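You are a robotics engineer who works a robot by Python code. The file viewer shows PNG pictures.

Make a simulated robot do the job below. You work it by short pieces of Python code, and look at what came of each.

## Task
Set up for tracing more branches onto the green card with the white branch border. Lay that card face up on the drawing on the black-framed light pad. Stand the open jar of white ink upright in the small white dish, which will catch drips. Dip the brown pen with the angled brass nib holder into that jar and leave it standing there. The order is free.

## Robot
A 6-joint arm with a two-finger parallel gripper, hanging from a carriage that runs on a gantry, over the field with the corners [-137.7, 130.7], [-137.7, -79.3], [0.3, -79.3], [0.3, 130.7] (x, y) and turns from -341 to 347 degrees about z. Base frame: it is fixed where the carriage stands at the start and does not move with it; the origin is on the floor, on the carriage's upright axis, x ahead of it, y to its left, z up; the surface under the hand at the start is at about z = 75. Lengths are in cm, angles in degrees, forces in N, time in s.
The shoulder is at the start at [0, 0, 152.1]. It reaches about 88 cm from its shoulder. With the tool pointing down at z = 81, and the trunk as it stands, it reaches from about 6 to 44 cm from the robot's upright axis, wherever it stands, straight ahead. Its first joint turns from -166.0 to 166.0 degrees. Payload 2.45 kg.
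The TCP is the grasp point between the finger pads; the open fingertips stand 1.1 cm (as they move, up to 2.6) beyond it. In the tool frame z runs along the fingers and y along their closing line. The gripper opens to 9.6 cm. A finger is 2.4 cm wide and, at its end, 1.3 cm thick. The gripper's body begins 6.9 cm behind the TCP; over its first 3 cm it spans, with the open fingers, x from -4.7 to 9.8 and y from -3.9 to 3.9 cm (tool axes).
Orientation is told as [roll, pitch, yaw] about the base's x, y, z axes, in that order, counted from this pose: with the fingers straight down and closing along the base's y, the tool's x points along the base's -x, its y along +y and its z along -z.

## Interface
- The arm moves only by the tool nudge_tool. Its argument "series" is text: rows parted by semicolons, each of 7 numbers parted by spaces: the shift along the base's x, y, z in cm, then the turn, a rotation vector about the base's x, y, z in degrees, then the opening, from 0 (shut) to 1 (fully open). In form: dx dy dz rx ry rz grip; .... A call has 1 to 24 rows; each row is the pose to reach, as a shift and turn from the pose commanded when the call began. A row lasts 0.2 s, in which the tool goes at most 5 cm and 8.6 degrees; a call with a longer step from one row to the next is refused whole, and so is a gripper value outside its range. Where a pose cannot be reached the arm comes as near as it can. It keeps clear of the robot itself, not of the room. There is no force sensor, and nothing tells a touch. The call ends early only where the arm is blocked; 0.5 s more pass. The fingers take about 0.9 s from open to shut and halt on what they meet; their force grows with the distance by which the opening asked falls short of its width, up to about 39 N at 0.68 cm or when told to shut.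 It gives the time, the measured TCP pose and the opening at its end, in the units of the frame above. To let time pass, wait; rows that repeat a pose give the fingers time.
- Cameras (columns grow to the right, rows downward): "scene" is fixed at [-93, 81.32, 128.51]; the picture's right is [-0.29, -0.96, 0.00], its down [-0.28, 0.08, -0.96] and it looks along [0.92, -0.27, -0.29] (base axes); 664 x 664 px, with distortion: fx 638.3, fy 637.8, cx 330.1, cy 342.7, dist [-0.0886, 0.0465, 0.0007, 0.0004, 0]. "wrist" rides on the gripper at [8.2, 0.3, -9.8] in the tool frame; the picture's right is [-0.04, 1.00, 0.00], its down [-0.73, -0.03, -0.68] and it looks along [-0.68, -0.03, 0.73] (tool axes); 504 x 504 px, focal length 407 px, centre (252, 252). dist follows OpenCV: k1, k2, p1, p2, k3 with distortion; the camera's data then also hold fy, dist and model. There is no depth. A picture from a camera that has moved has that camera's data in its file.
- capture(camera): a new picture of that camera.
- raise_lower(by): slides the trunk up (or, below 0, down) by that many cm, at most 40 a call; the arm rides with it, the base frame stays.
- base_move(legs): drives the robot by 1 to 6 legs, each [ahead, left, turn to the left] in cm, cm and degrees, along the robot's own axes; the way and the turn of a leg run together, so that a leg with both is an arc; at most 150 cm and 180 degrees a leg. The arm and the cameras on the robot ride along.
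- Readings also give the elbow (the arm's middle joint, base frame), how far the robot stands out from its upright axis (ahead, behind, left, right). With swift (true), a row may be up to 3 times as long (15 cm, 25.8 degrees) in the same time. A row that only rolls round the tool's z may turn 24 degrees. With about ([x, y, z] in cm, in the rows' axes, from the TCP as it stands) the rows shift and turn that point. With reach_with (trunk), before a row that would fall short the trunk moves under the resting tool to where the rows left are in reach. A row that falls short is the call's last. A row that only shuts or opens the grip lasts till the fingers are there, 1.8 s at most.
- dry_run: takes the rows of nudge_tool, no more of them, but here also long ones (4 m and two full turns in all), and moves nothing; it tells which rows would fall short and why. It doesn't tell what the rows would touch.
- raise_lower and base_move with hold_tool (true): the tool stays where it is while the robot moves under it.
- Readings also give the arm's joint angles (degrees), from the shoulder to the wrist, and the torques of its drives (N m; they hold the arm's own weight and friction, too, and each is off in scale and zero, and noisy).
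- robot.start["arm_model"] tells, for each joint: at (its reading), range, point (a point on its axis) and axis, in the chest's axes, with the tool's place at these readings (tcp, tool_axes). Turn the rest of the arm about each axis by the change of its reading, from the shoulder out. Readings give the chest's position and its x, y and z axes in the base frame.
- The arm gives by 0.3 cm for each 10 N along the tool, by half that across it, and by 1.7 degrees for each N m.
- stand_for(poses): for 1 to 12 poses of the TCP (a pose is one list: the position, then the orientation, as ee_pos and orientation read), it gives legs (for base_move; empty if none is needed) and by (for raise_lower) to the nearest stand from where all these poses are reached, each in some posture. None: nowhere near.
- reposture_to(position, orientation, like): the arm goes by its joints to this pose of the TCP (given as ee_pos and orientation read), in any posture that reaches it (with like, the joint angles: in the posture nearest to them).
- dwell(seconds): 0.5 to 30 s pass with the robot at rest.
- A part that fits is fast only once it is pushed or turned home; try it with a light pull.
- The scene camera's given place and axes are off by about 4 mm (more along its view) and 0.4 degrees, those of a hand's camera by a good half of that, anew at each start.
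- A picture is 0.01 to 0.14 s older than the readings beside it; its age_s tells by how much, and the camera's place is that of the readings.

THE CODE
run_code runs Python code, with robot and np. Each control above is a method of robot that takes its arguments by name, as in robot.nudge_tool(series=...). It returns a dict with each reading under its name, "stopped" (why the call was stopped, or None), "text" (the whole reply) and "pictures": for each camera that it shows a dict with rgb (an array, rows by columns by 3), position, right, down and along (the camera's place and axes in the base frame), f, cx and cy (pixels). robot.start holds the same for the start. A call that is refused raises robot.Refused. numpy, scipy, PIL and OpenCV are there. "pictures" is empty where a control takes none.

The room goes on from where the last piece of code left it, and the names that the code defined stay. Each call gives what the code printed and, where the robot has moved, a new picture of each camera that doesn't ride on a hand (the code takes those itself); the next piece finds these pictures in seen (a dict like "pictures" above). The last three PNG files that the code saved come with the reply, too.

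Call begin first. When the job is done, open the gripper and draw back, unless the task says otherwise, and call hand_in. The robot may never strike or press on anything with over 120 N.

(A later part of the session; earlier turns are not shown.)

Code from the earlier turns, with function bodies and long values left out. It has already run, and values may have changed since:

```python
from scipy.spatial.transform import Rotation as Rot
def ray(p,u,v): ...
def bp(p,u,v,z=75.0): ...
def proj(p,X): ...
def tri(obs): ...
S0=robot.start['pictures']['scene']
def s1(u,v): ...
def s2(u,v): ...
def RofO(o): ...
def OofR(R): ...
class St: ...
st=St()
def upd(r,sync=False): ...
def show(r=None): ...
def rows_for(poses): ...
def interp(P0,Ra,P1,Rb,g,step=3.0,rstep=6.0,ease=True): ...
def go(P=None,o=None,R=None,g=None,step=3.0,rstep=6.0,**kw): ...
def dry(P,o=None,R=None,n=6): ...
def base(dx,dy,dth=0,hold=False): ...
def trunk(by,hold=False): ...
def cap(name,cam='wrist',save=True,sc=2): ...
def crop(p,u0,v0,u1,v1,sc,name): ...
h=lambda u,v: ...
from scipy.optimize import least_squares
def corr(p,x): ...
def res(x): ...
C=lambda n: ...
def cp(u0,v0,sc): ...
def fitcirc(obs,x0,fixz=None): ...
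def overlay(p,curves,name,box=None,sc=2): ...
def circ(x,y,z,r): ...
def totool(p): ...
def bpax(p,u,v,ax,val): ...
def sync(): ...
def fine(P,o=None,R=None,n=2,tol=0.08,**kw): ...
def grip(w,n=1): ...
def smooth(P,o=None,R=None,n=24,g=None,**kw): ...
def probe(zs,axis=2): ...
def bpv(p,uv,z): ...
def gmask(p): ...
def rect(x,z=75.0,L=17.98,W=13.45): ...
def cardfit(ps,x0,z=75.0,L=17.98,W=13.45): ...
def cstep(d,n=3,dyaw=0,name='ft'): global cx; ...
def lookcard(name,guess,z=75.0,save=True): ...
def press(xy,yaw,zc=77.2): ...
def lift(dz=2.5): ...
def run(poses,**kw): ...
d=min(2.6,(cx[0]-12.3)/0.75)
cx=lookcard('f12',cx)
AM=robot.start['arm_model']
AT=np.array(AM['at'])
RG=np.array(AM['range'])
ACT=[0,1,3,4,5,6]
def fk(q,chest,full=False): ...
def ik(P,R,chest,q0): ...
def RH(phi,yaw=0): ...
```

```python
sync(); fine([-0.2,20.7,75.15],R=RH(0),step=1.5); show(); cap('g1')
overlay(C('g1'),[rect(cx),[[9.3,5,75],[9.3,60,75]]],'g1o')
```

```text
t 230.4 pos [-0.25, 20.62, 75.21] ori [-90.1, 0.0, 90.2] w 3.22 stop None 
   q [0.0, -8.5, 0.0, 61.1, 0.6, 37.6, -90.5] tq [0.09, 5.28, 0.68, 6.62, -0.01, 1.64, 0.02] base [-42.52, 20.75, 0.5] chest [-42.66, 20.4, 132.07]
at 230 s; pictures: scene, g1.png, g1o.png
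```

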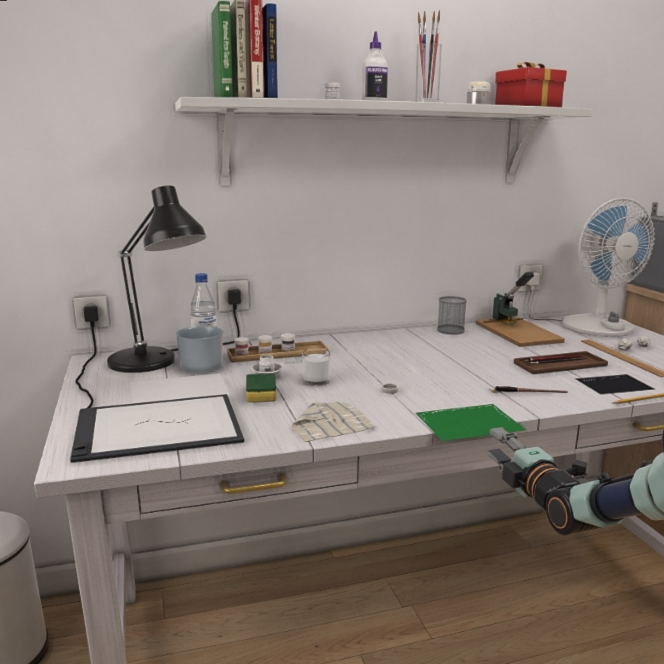

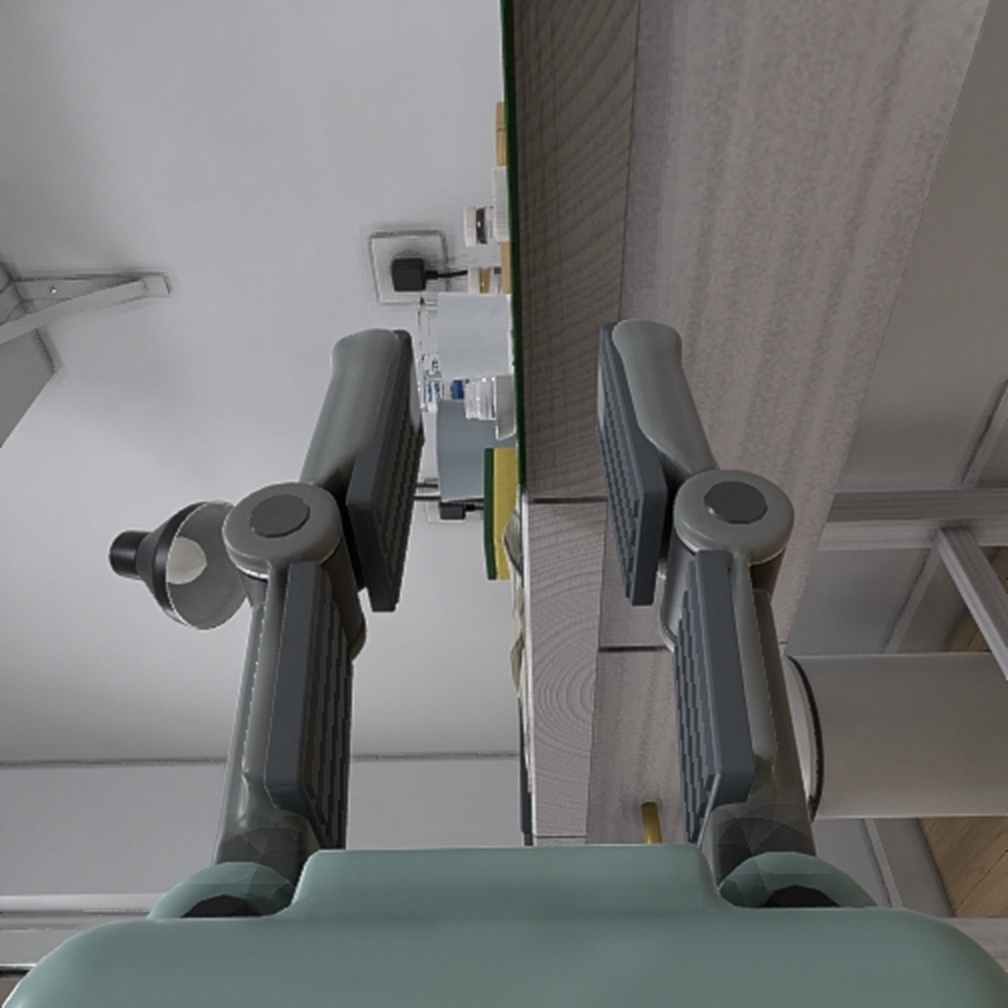

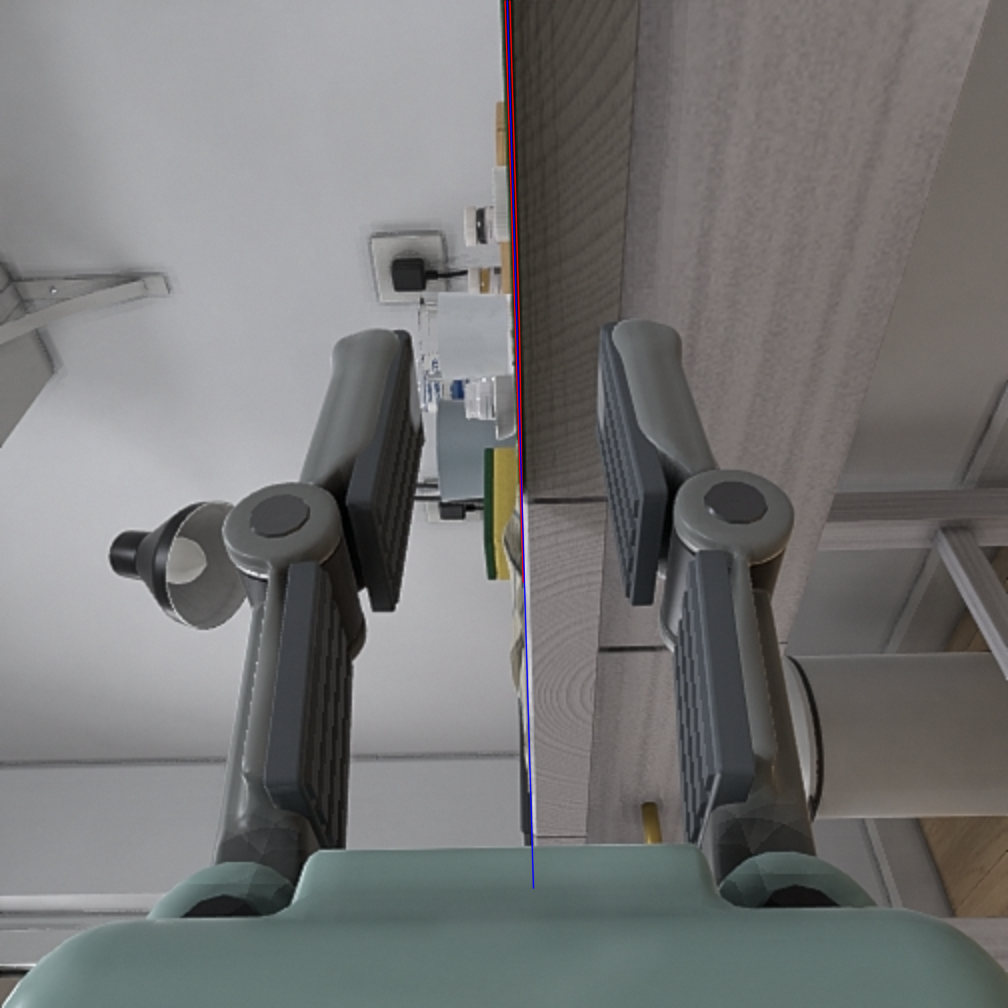

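```python
fine([5.9,20.7,75.15],R=RH(0),step=1.0); show(); cap('g2')
run([(st.P,st.R,w/9.6) for w in (2.4,1.7,1.1,0.6,0.25,0,0,0)]); show(); cap('g3')
```

```text
t 233.2 pos [5.9, 20.74, 75.19] ori [-89.8, -0.1, 89.8] w 3.22 stop None 
   q [-0.1, 1.5, 0.0, 50.8, 1.3, 37.5, -90.9] tq [0.82, 8.77, 0.82, 6.65, -0.1, 1.61, 0.03] base [-42.52, 20.75, 0.5] chest [-42.64, 20.4, 132.07]
t 236.3 pos [5.92, 20.73, 75.23] ori [-89.8, -0.1, 89.8] w 0.03 stop None 
   q [-0.1, 1.4, 0.0, 50.9, 1.3, 37.5, -90.9] tq [0.3, 8.47, 0.7, 6.65, 0.0, 1.56, 0.0] base [-42.52, 20.75, 0.5] chest [-42.64, 20.4, 132.07]
at 236 s; pictures: scene, g2.png, g3.png
```

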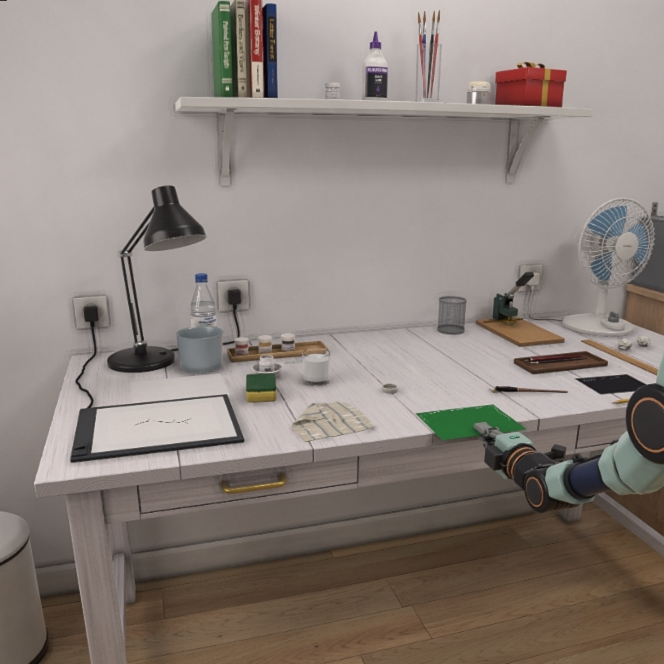

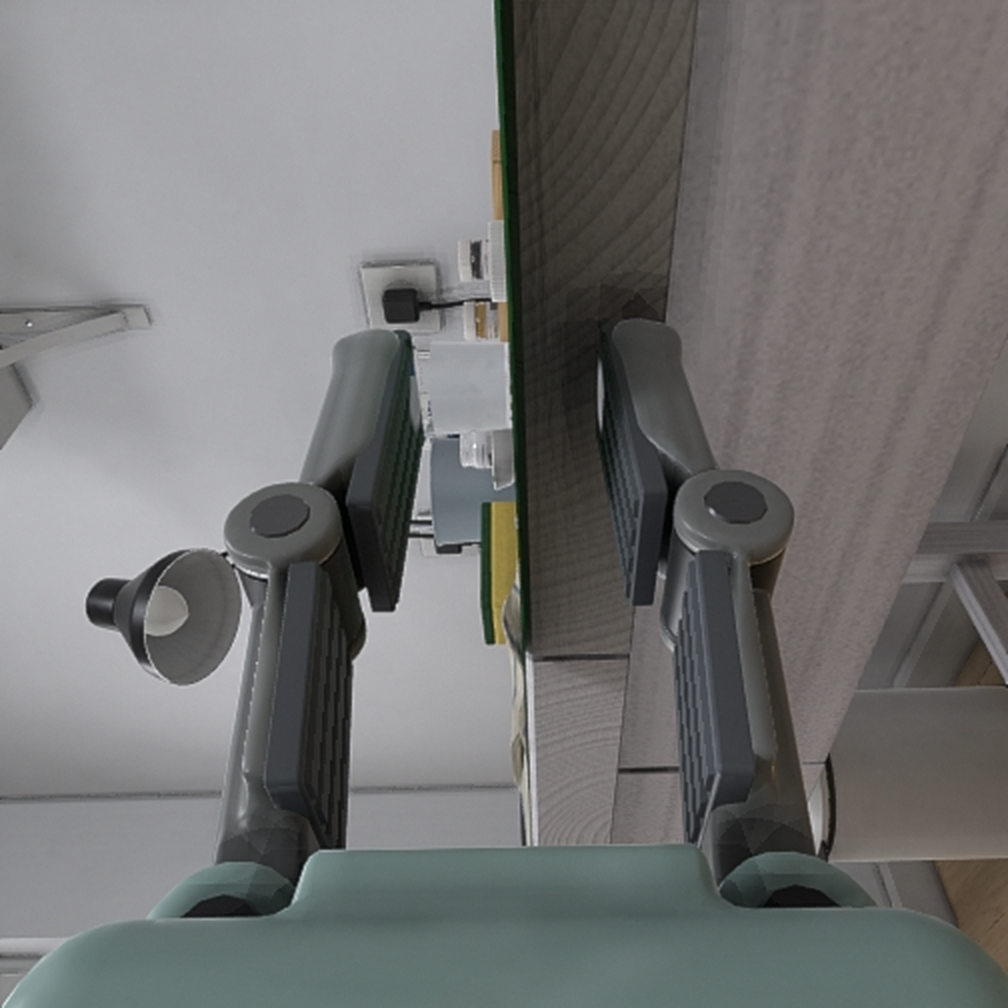

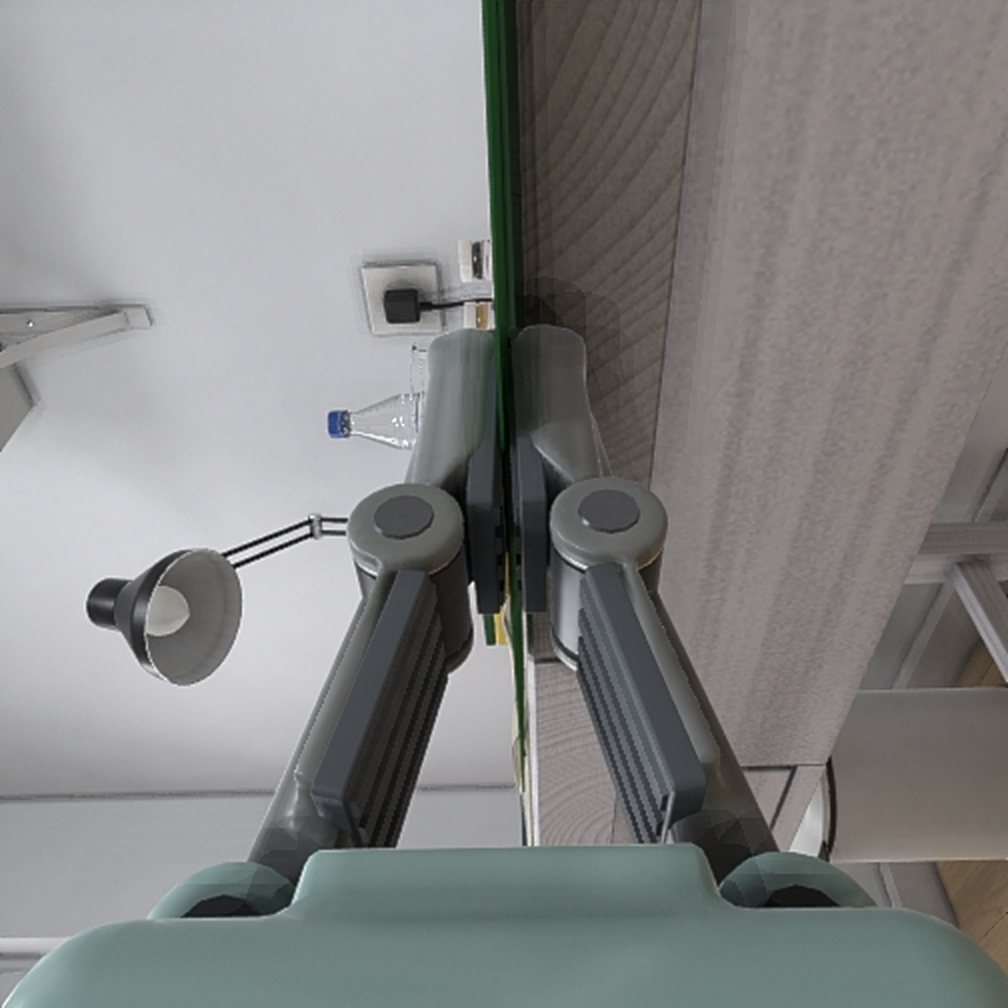

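```python
smooth(st.P+[0,0,2],n=6); trunk(8); show(); cap('g4')
s=cap('sg4','scene',save=False); crop(s,380,340,580,500,5,'sg4')
```

```text
t 239.3 pos [5.87, 20.54, 85.25] ori [-89.8, -0.1, 89.8] w 0.03 stop None 
   q [0.0, -1.9, 0.0, 60.0, 1.4, 31.7, -91.0] tq [0.32, 7.49, 0.68, 7.46, -0.02, 1.51, -0.01] base [-42.52, 20.75, 0.5] chest [-42.74, 20.39, 139.99]
at 239 s; pictures: scene, g4.png, sg4.png
```

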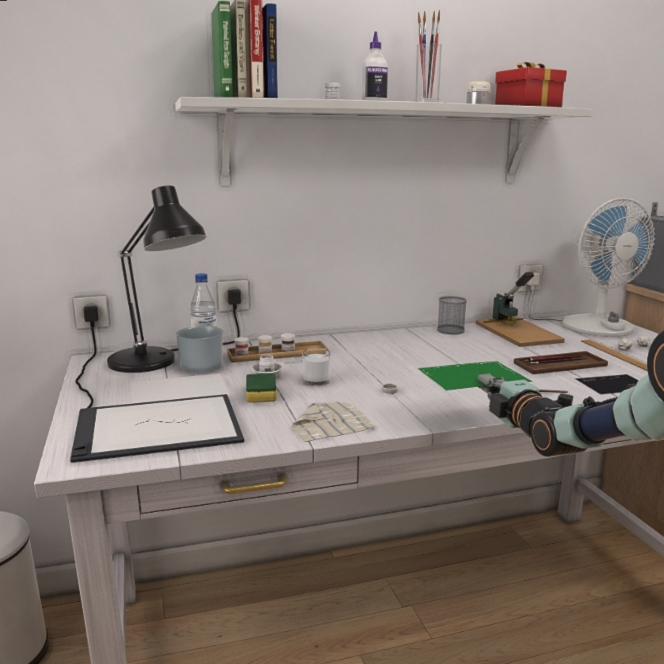

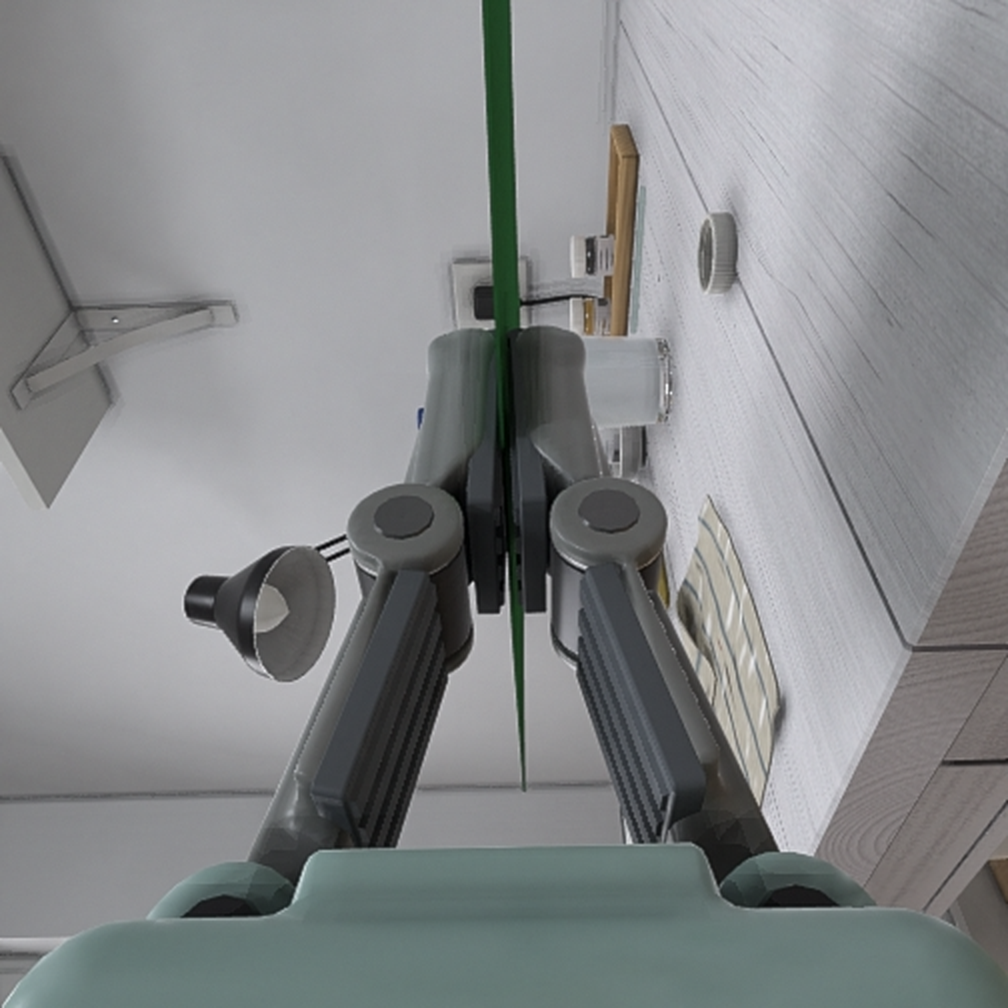

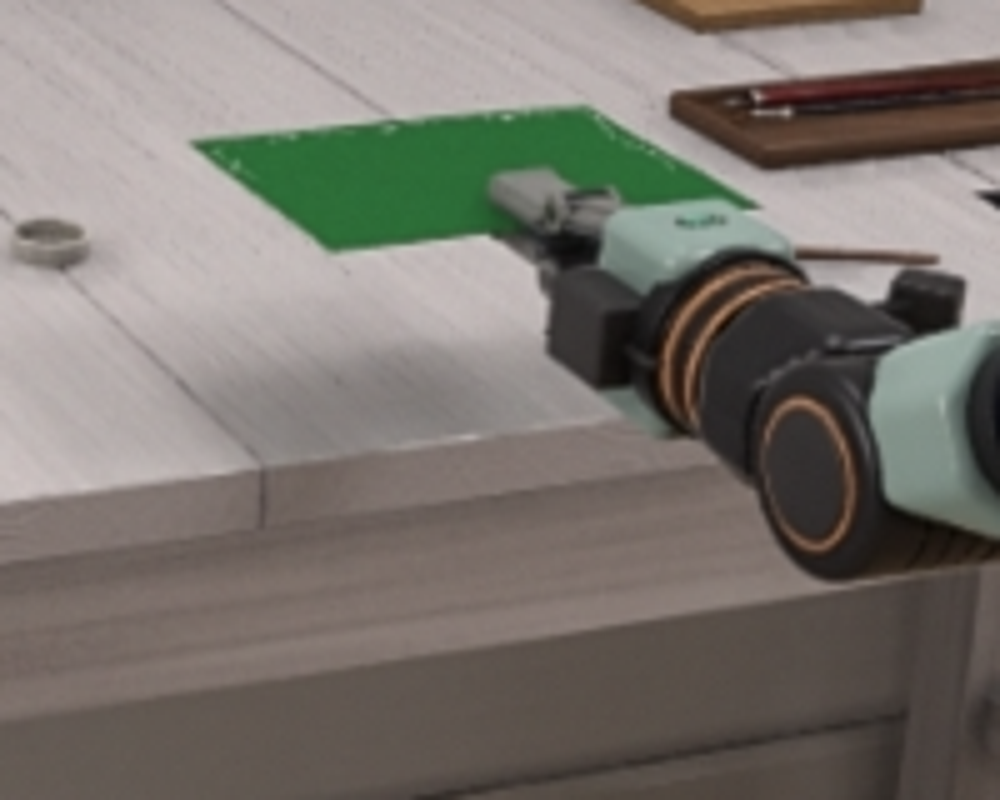

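```python
print('lamp',tri([(C('g4'),*h(285,612)),(S0,176,238)]))
YAW=3.0
Pp=np.array([20.9,79.78,78.62])
for bx,zs in [(-8,146),(-6,146),(-6,147)]:
    ch=np.array([bx,78.4,zs])
    print(bx,zs,[ (ik(np.array(P),RH(ph,YAW),ch,[0,0,0,50,0,30,-90])[0][[0,1,3,4,5,6]]) for P,ph in [(Pp,13),(Pp+[0.5,0,0.9],30),(Pp+[-6,-0.3,0.9],30)]])
base(0.5,57.5,-0.5); show()
base(14.5,0,0); show()
```

```text
lamp (array([ 48.88,  73.91, 109.83]), array([0.48, 0.48]))
-8 146 [array([ -1.94, -16.18,  49.61,  -1.5 ,  43.59, -89.15]), array([ -2.09, -24.53,  76.28,  -5.46,   8.29, -85.05]), array([ -1.13, -32.33,  78.92,  -6.93,  13.5 , -84.18])]
-6 146 [array([ -2.67, -18.5 ,  50.7 ,  -0.46,  44.81, -89.75]), array([ -2.6 , -27.02,  77.36,  -2.05,   9.68, -88.18]), array([ -2.45, -34.53,  79.24,  -1.79,  15.31, -88.55])]
-6 147 [array([ -2.67, -15.94,  44.95,  -0.43,  48.  , -89.78]), array([ -2.6 , -25.69,  74.06,  -1.7 ,  11.64, -88.53]), array([ -2.45, -33.11,  75.99,  -1.6 ,  17.13, -88.74])]
t 242.5 pos [6.24, 78.14, 85.45] ori [-89.9, -0.2, 89.3] w 0.03 stop None 
   q [0.0, -1.9, 0.0, 60.1, 1.5, 31.6, -91.1] tq [0.71, 8.09, 0.61, 7.27, -0.1, 1.49, 0.03] base [-42.75, 78.23, 0.1] chest [-42.47, 78.4, 140.02]
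t 244.0 pos [20.7, 77.9, 85.43] ori [-89.9, -0.1, 89.3] w 0.03 stop None 
   q [0.0, -1.9, 0.0, 60.1, 1.3, 31.6, -90.9] tq [0.36, 8.17, 0.71, 7.34, -0.04, 1.49, 0.0] base [-27.83, 78.31, -0.1] chest [-27.93, 78.43, 140.05]
at 244 s; pictures: scene
```

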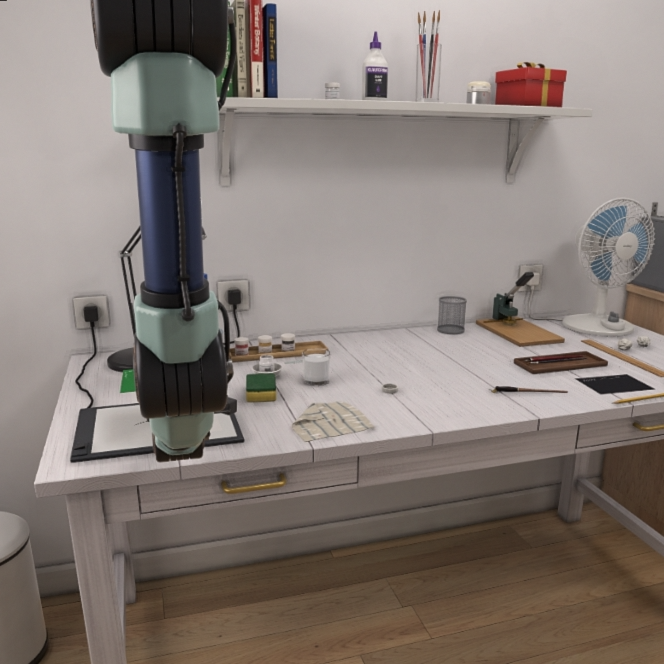

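```python
base(21.6,0,0,hold=True); show()
trunk(146.5-st.r['chest position'][2],hold=True); show()
print(dry(Pp,R=RH(13,YAW)))
go(Pp+[0,0,4.5],R=RH(13,YAW),step=1,rstep=3); sync()
fine(Pp+[0,0,2.5],R=RH(13,YAW),step=0.7); show(); cap('h1')
overlay(C('h1'),[np.array([[19.87,69.39,75.65],[19.1,90.29,75.65],[33.81,90.92,75.65],[34.73,69.92,75.65],[19.87,69.39,75.65]])],'h1')
```

```text
t 249.0 pos [20.7, 77.94, 85.28] ori [-89.9, -0.1, 89.3] w 0.03 stop None 
   q [0.6, -32.1, 0.0, 81.1, 0.1, 40.8, -89.9] tq [0.24, -2.48, 0.69, 6.27, -0.02, 1.66, 0.01] base [-6.59, 78.8, -0.0] chest [-6.37, 78.34, 139.99]
t 250.6 pos [20.69, 77.94, 85.25] ori [-89.9, -0.1, 89.3] w 0.03 stop None 
   q [0.6, -22.1, 0.0, 57.7, 0.1, 54.2, -89.9] tq [0.37, -1.12, 0.79, 5.12, -0.01, 1.5, 0.01] base [-6.59, 78.8, -0.0] chest [-6.34, 78.3, 146.31]
every row is in reach
t 254.8 pos [21.08, 79.77, 81.1] ori [-76.9, -0.2, 93.1] w 0.03 stop None 
   q [-3.4, -22.4, 0.0, 60.4, 0.4, 38.8, -89.9] tq [-0.01, -0.1, 0.71, 5.45, 0.14, 1.44, -0.02] base [-6.59, 78.8, -0.0] chest [-6.34, 78.3, 146.31]
at 255 s; pictures: scene, h1.png
```

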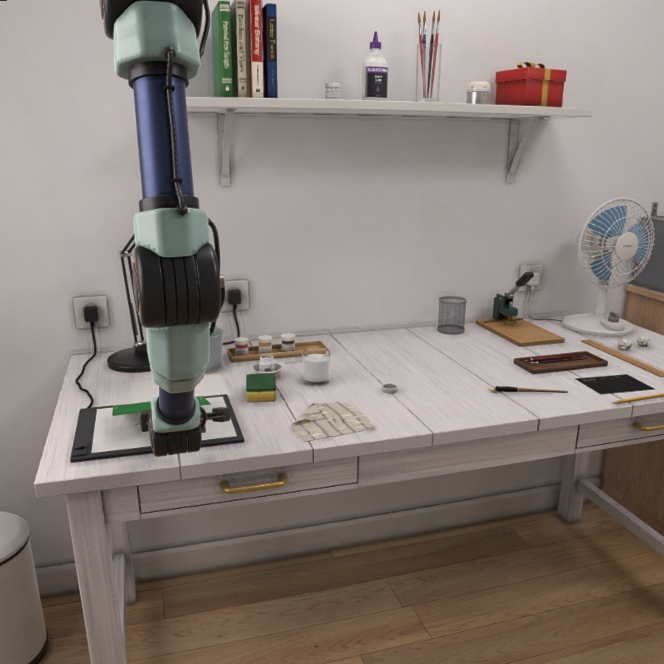

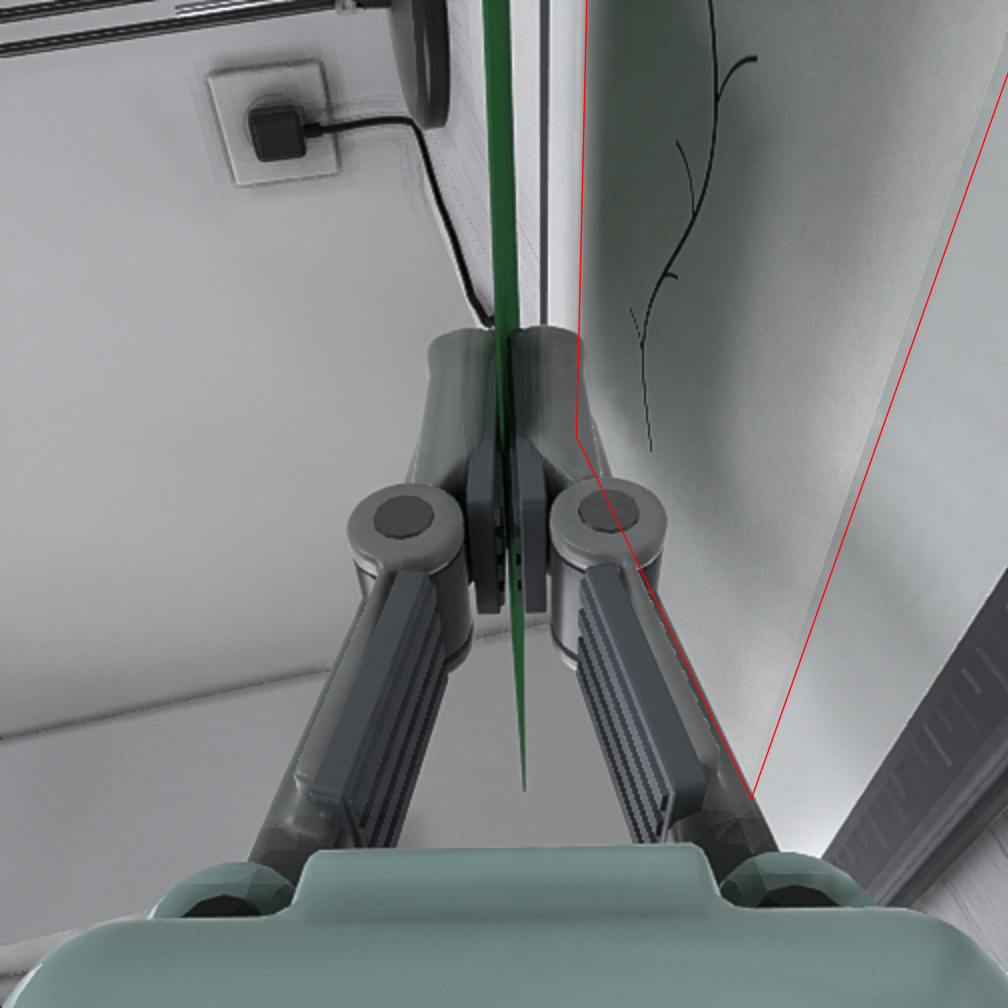

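```python
Pp=np.array([21.1,79.8,78.78])
go(Pp+[0,0,0.8],R=RH(13,YAW),step=0.5); show()
go(Pp,R=RH(13,YAW),step=0.25); show(); cap('h2')
R13=RH(13,YAW); up=-R13[:,1]
run([(Pp,R13,0.4/9.6)]*2+[(Pp+up*(w-0.4)/2,R13,w/9.6) for w in (0.8,1.2,1.6,2.0,2.4,2.4)]); show(); cap('h3')
```

```text
t 256.3 pos [21.14, 79.87, 79.33] ori [-76.9, -0.2, 93.2] w 0.03 stop None 
   q [-4.2, -19.1, 0.0, 53.2, 1.5, 42.7, -90.6] tq [0.4, -0.48, 0.67, 4.98, -0.11, 1.47, 0.02] base [-6.59, 78.8, -0.0] chest [-6.33, 78.3, 146.31]
t 257.6 pos [21.1, 79.88, 78.77] ori [-76.9, -0.2, 93.1] w 0.03 stop None 
   q [-3.3, -17.1, 0.0, 48.9, 0.3, 45.2, -89.9] tq [0.36, 0.22, 0.79, 4.53, 0.04, 1.42, 0.01] base [-6.59, 78.8, -0.0] chest [-6.33, 78.3, 146.31]
t 259.3 pos [21.35, 79.78, 79.67] ori [-76.8, -0.3, 93.1] w 2.35 stop None 
   q [-3.0, -19.2, 0.0, 54.0, -0.1, 42.1, -89.6] tq [0.41, 0.08, 0.8, 4.54, 0.01, 1.53, 0.02] base [-6.59, 78.8, -0.0] chest [-6.34, 78.3, 146.31]
at 259 s; pictures: scene, h2.png, h3.png
```

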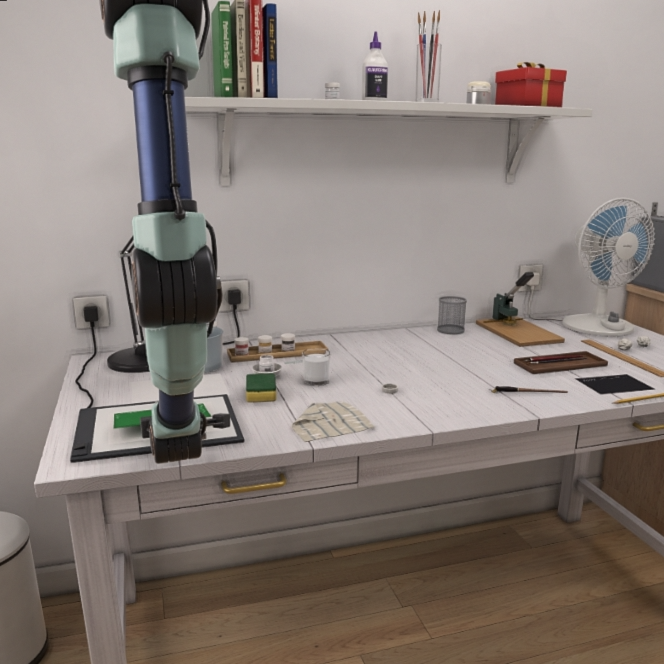

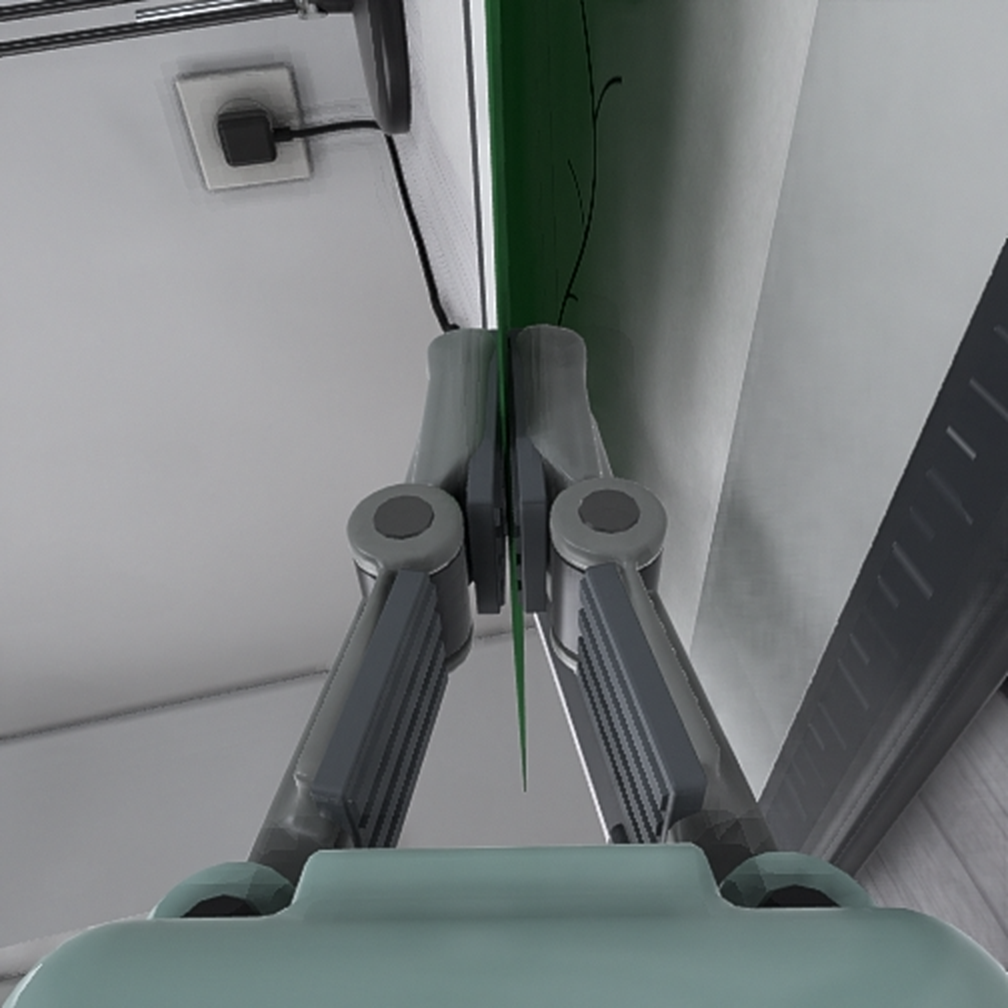

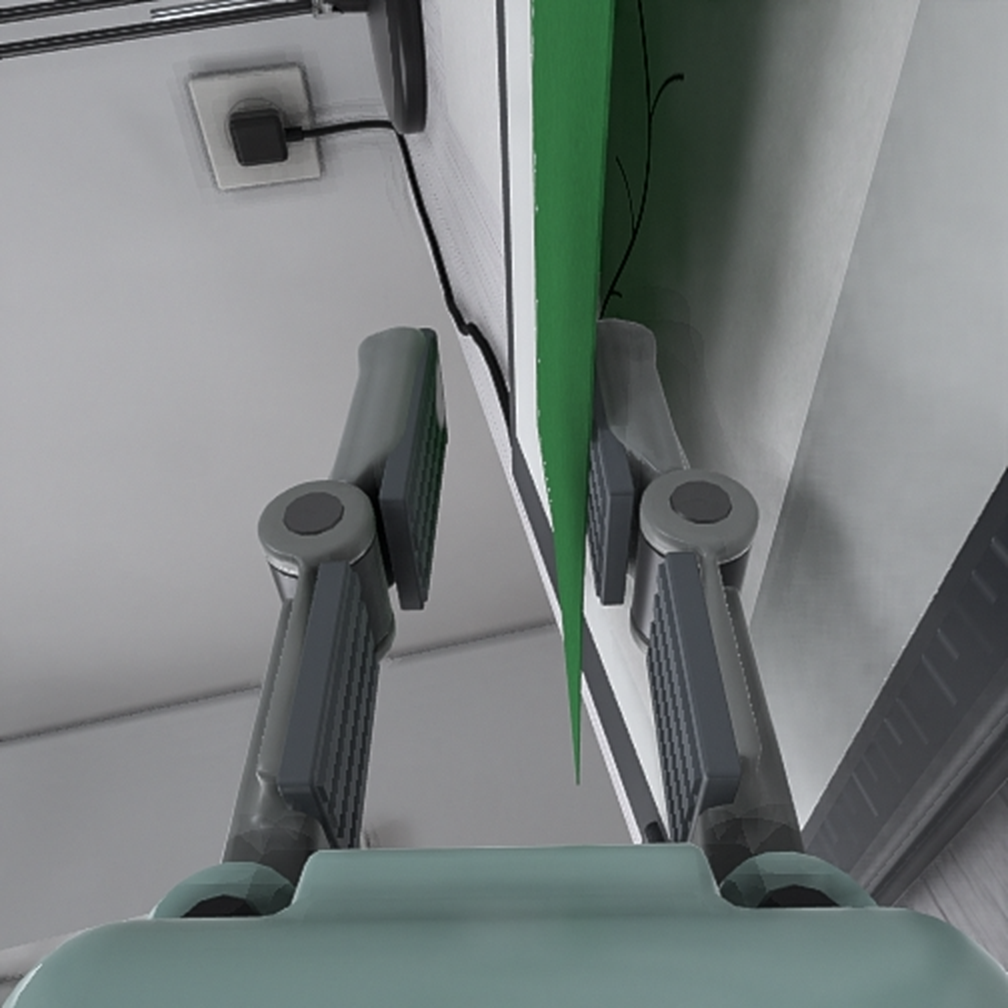

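```python
ct=np.array([0,1.2,-0.4]); cpt=st.P+st.R@ct
ps=[]
for t in (0.5-0.5*np.cos(np.pi*np.arange(1,13)/12)):
    R=RH(13+17*t,YAW); ps.append((cpt+[0,0,0.15*t]-R@ct,R,st.g))
run(ps); show(); cap('h4')
hd=np.array([np.cos(np.radians(YAW)),np.sin(np.radians(YAW)),0])
smooth(st.P-2.0*hd,n=8); show(); cap('h5')
```

```text
t 262.0 pos [21.54, 79.92, 79.65] ori [-60.0, -0.5, 92.9] w 2.35 stop None 
   q [-3.6, -25.9, 0.0, 75.9, 2.1, 10.0, -91.3] tq [0.61, -1.14, 0.8, 6.61, -0.1, 1.27, 0.04] base [-6.59, 78.8, -0.0] chest [-6.34, 78.3, 146.31]
t 263.9 pos [19.67, 79.77, 79.62] ori [-60.0, -0.5, 92.9] w 2.35 stop None 
   q [-3.4, -28.2, 0.0, 76.9, 0.8, 11.4, -90.0] tq [0.62, -2.14, 0.75, 6.12, -0.03, 1.44, 0.01] base [-6.59, 78.8, -0.0] chest [-6.34, 78.3, 146.31]
at 264 s; pictures: scene, h4.png, h5.png
```

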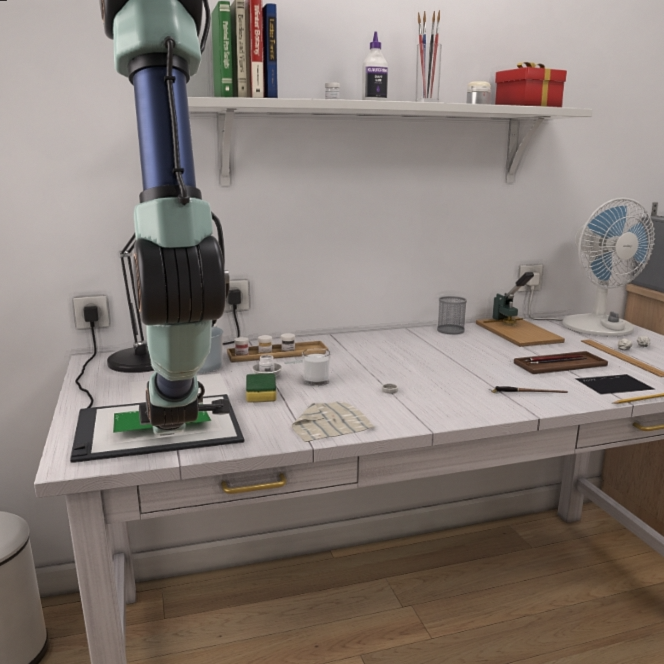

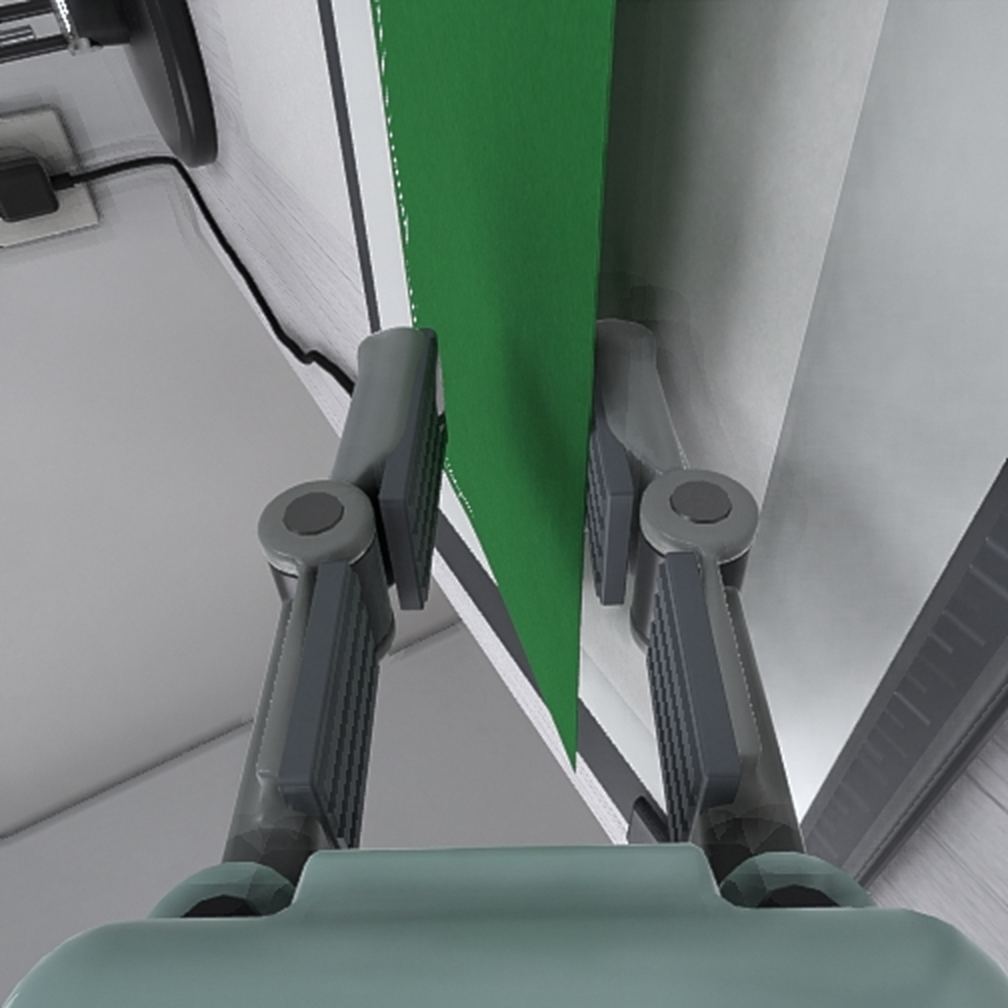

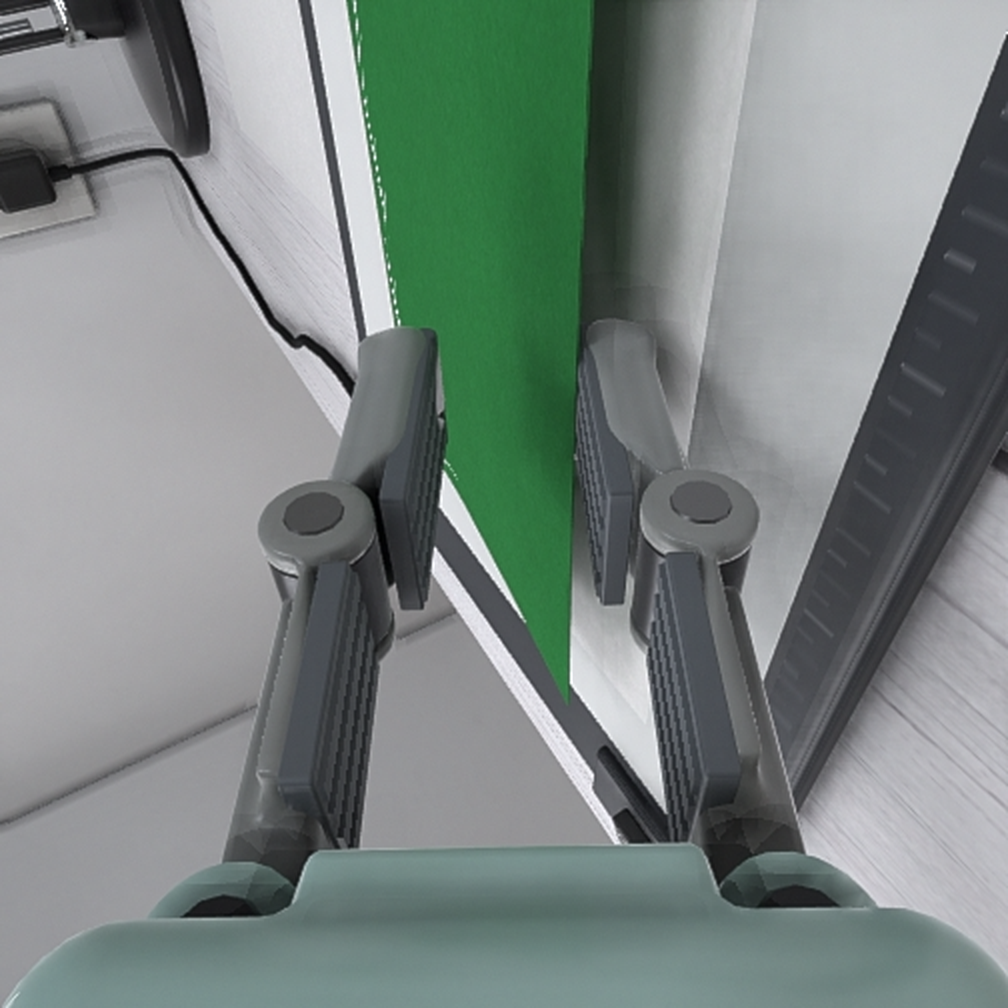

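```python
smooth(st.P-3.2*hd,n=16); show(); cap('h6')
smooth(st.P-1.0*hd+[0,0,1.5],n=5)
go(st.P+[0,0,7],step=2); show(); cap('h7')
```

```text
t 267.2 pos [16.48, 79.64, 79.57] ori [-60.0, -0.5, 92.7] w 2.35 stop None 
   q [-3.5, -31.9, 0.0, 77.8, 1.5, 14.3, -90.7] tq [0.62, -3.25, 0.68, 5.95, -0.08, 1.39, 0.04] base [-6.59, 78.8, -0.0] chest [-6.34, 78.3, 146.31]
t 270.2 pos [15.34, 79.62, 88.06] ori [-59.9, -0.5, 92.8] w 2.35 stop None 
   q [-3.2, -42.9, 0.0, 101.3, 2.2, 1.5, -91.6] tq [0.69, -4.29, 0.76, 6.76, -0.08, 1.44, 0.04] base [-6.59, 78.8, -0.0] chest [-6.38, 78.29, 146.62]
at 270 s; pictures: scene, h6.png, h7.png
```

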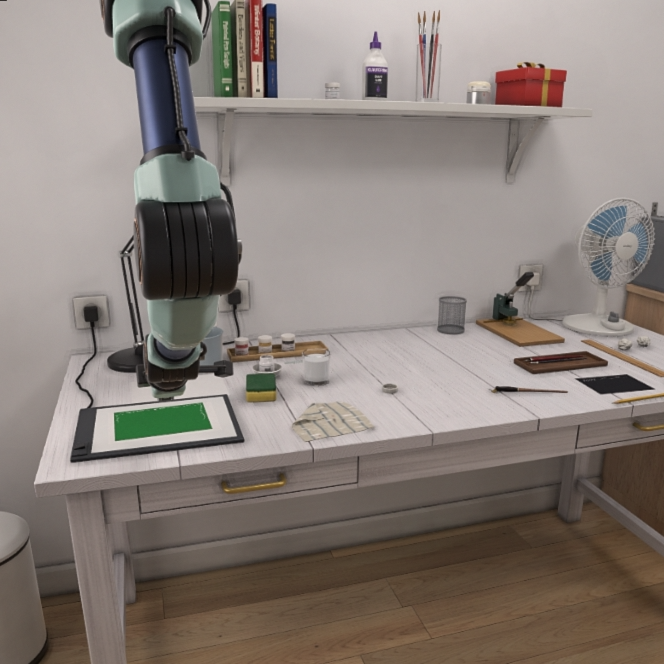

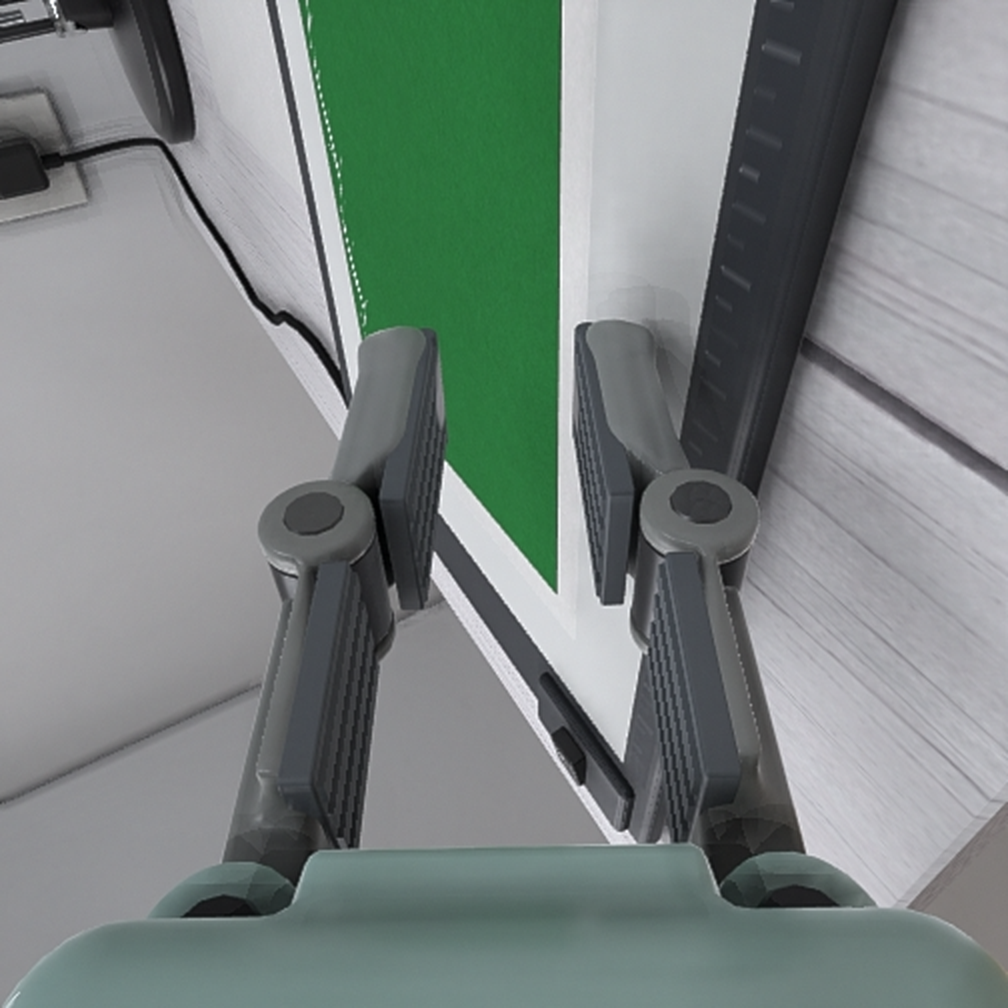

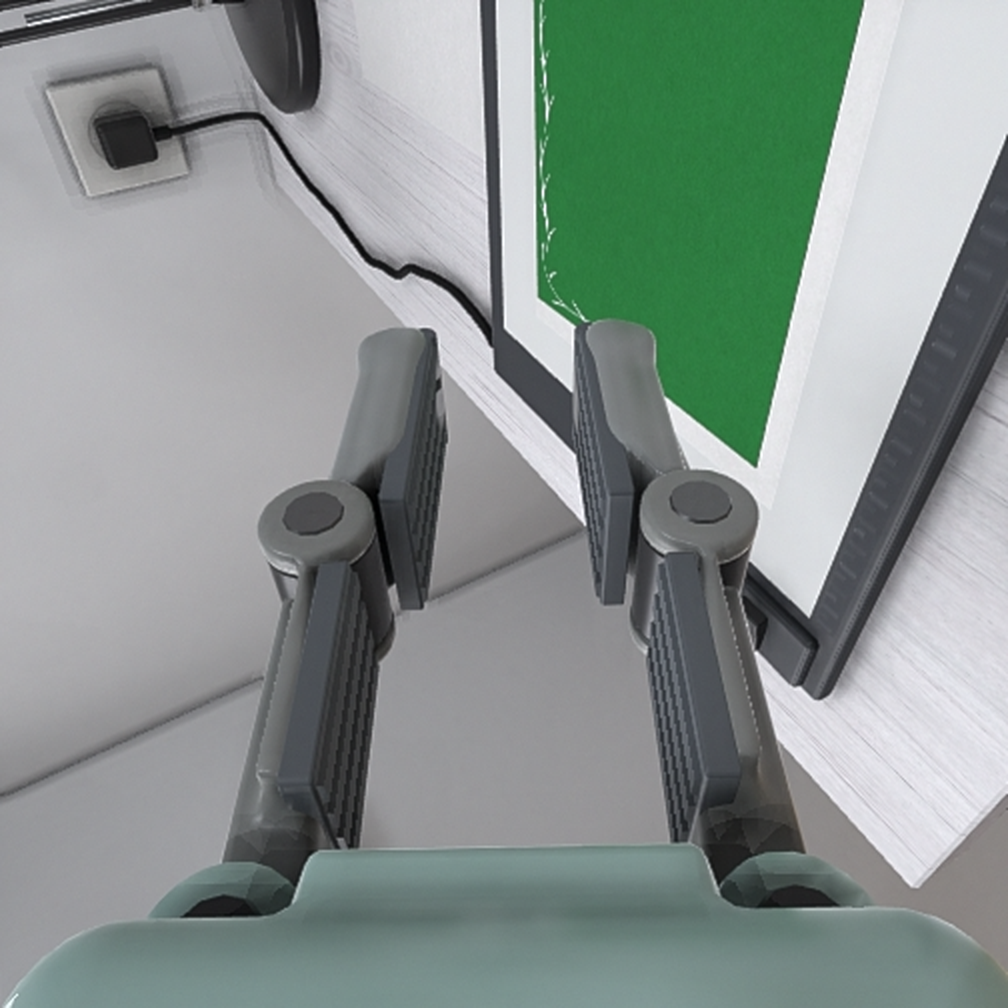

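```python
go([16,79.6,92],R=RH(90,YAW),rstep=6); sync()
go([14,80,94],[0,0,0],rstep=8,g=1.0); show()
cx=lookcard('h8',[27,80,92],z=75.7)
```

```text
t 276.1 pos [13.93, 80.02, 93.88] ori [0.0, 0.1, 0.2] w 9.58 stop None 
   q [-4.7, -22.1, 0.0, 125.7, 0.0, -103.7, 4.7] tq [1.02, 1.19, 0.8, 7.22, 0.05, -0.13, -0.02] base [-6.59, 78.8, -0.0] chest [-6.37, 78.29, 146.65]
card [27.59 80.24 92.36] 0.86 670
at 276 s; pictures: scene, h8.png
```

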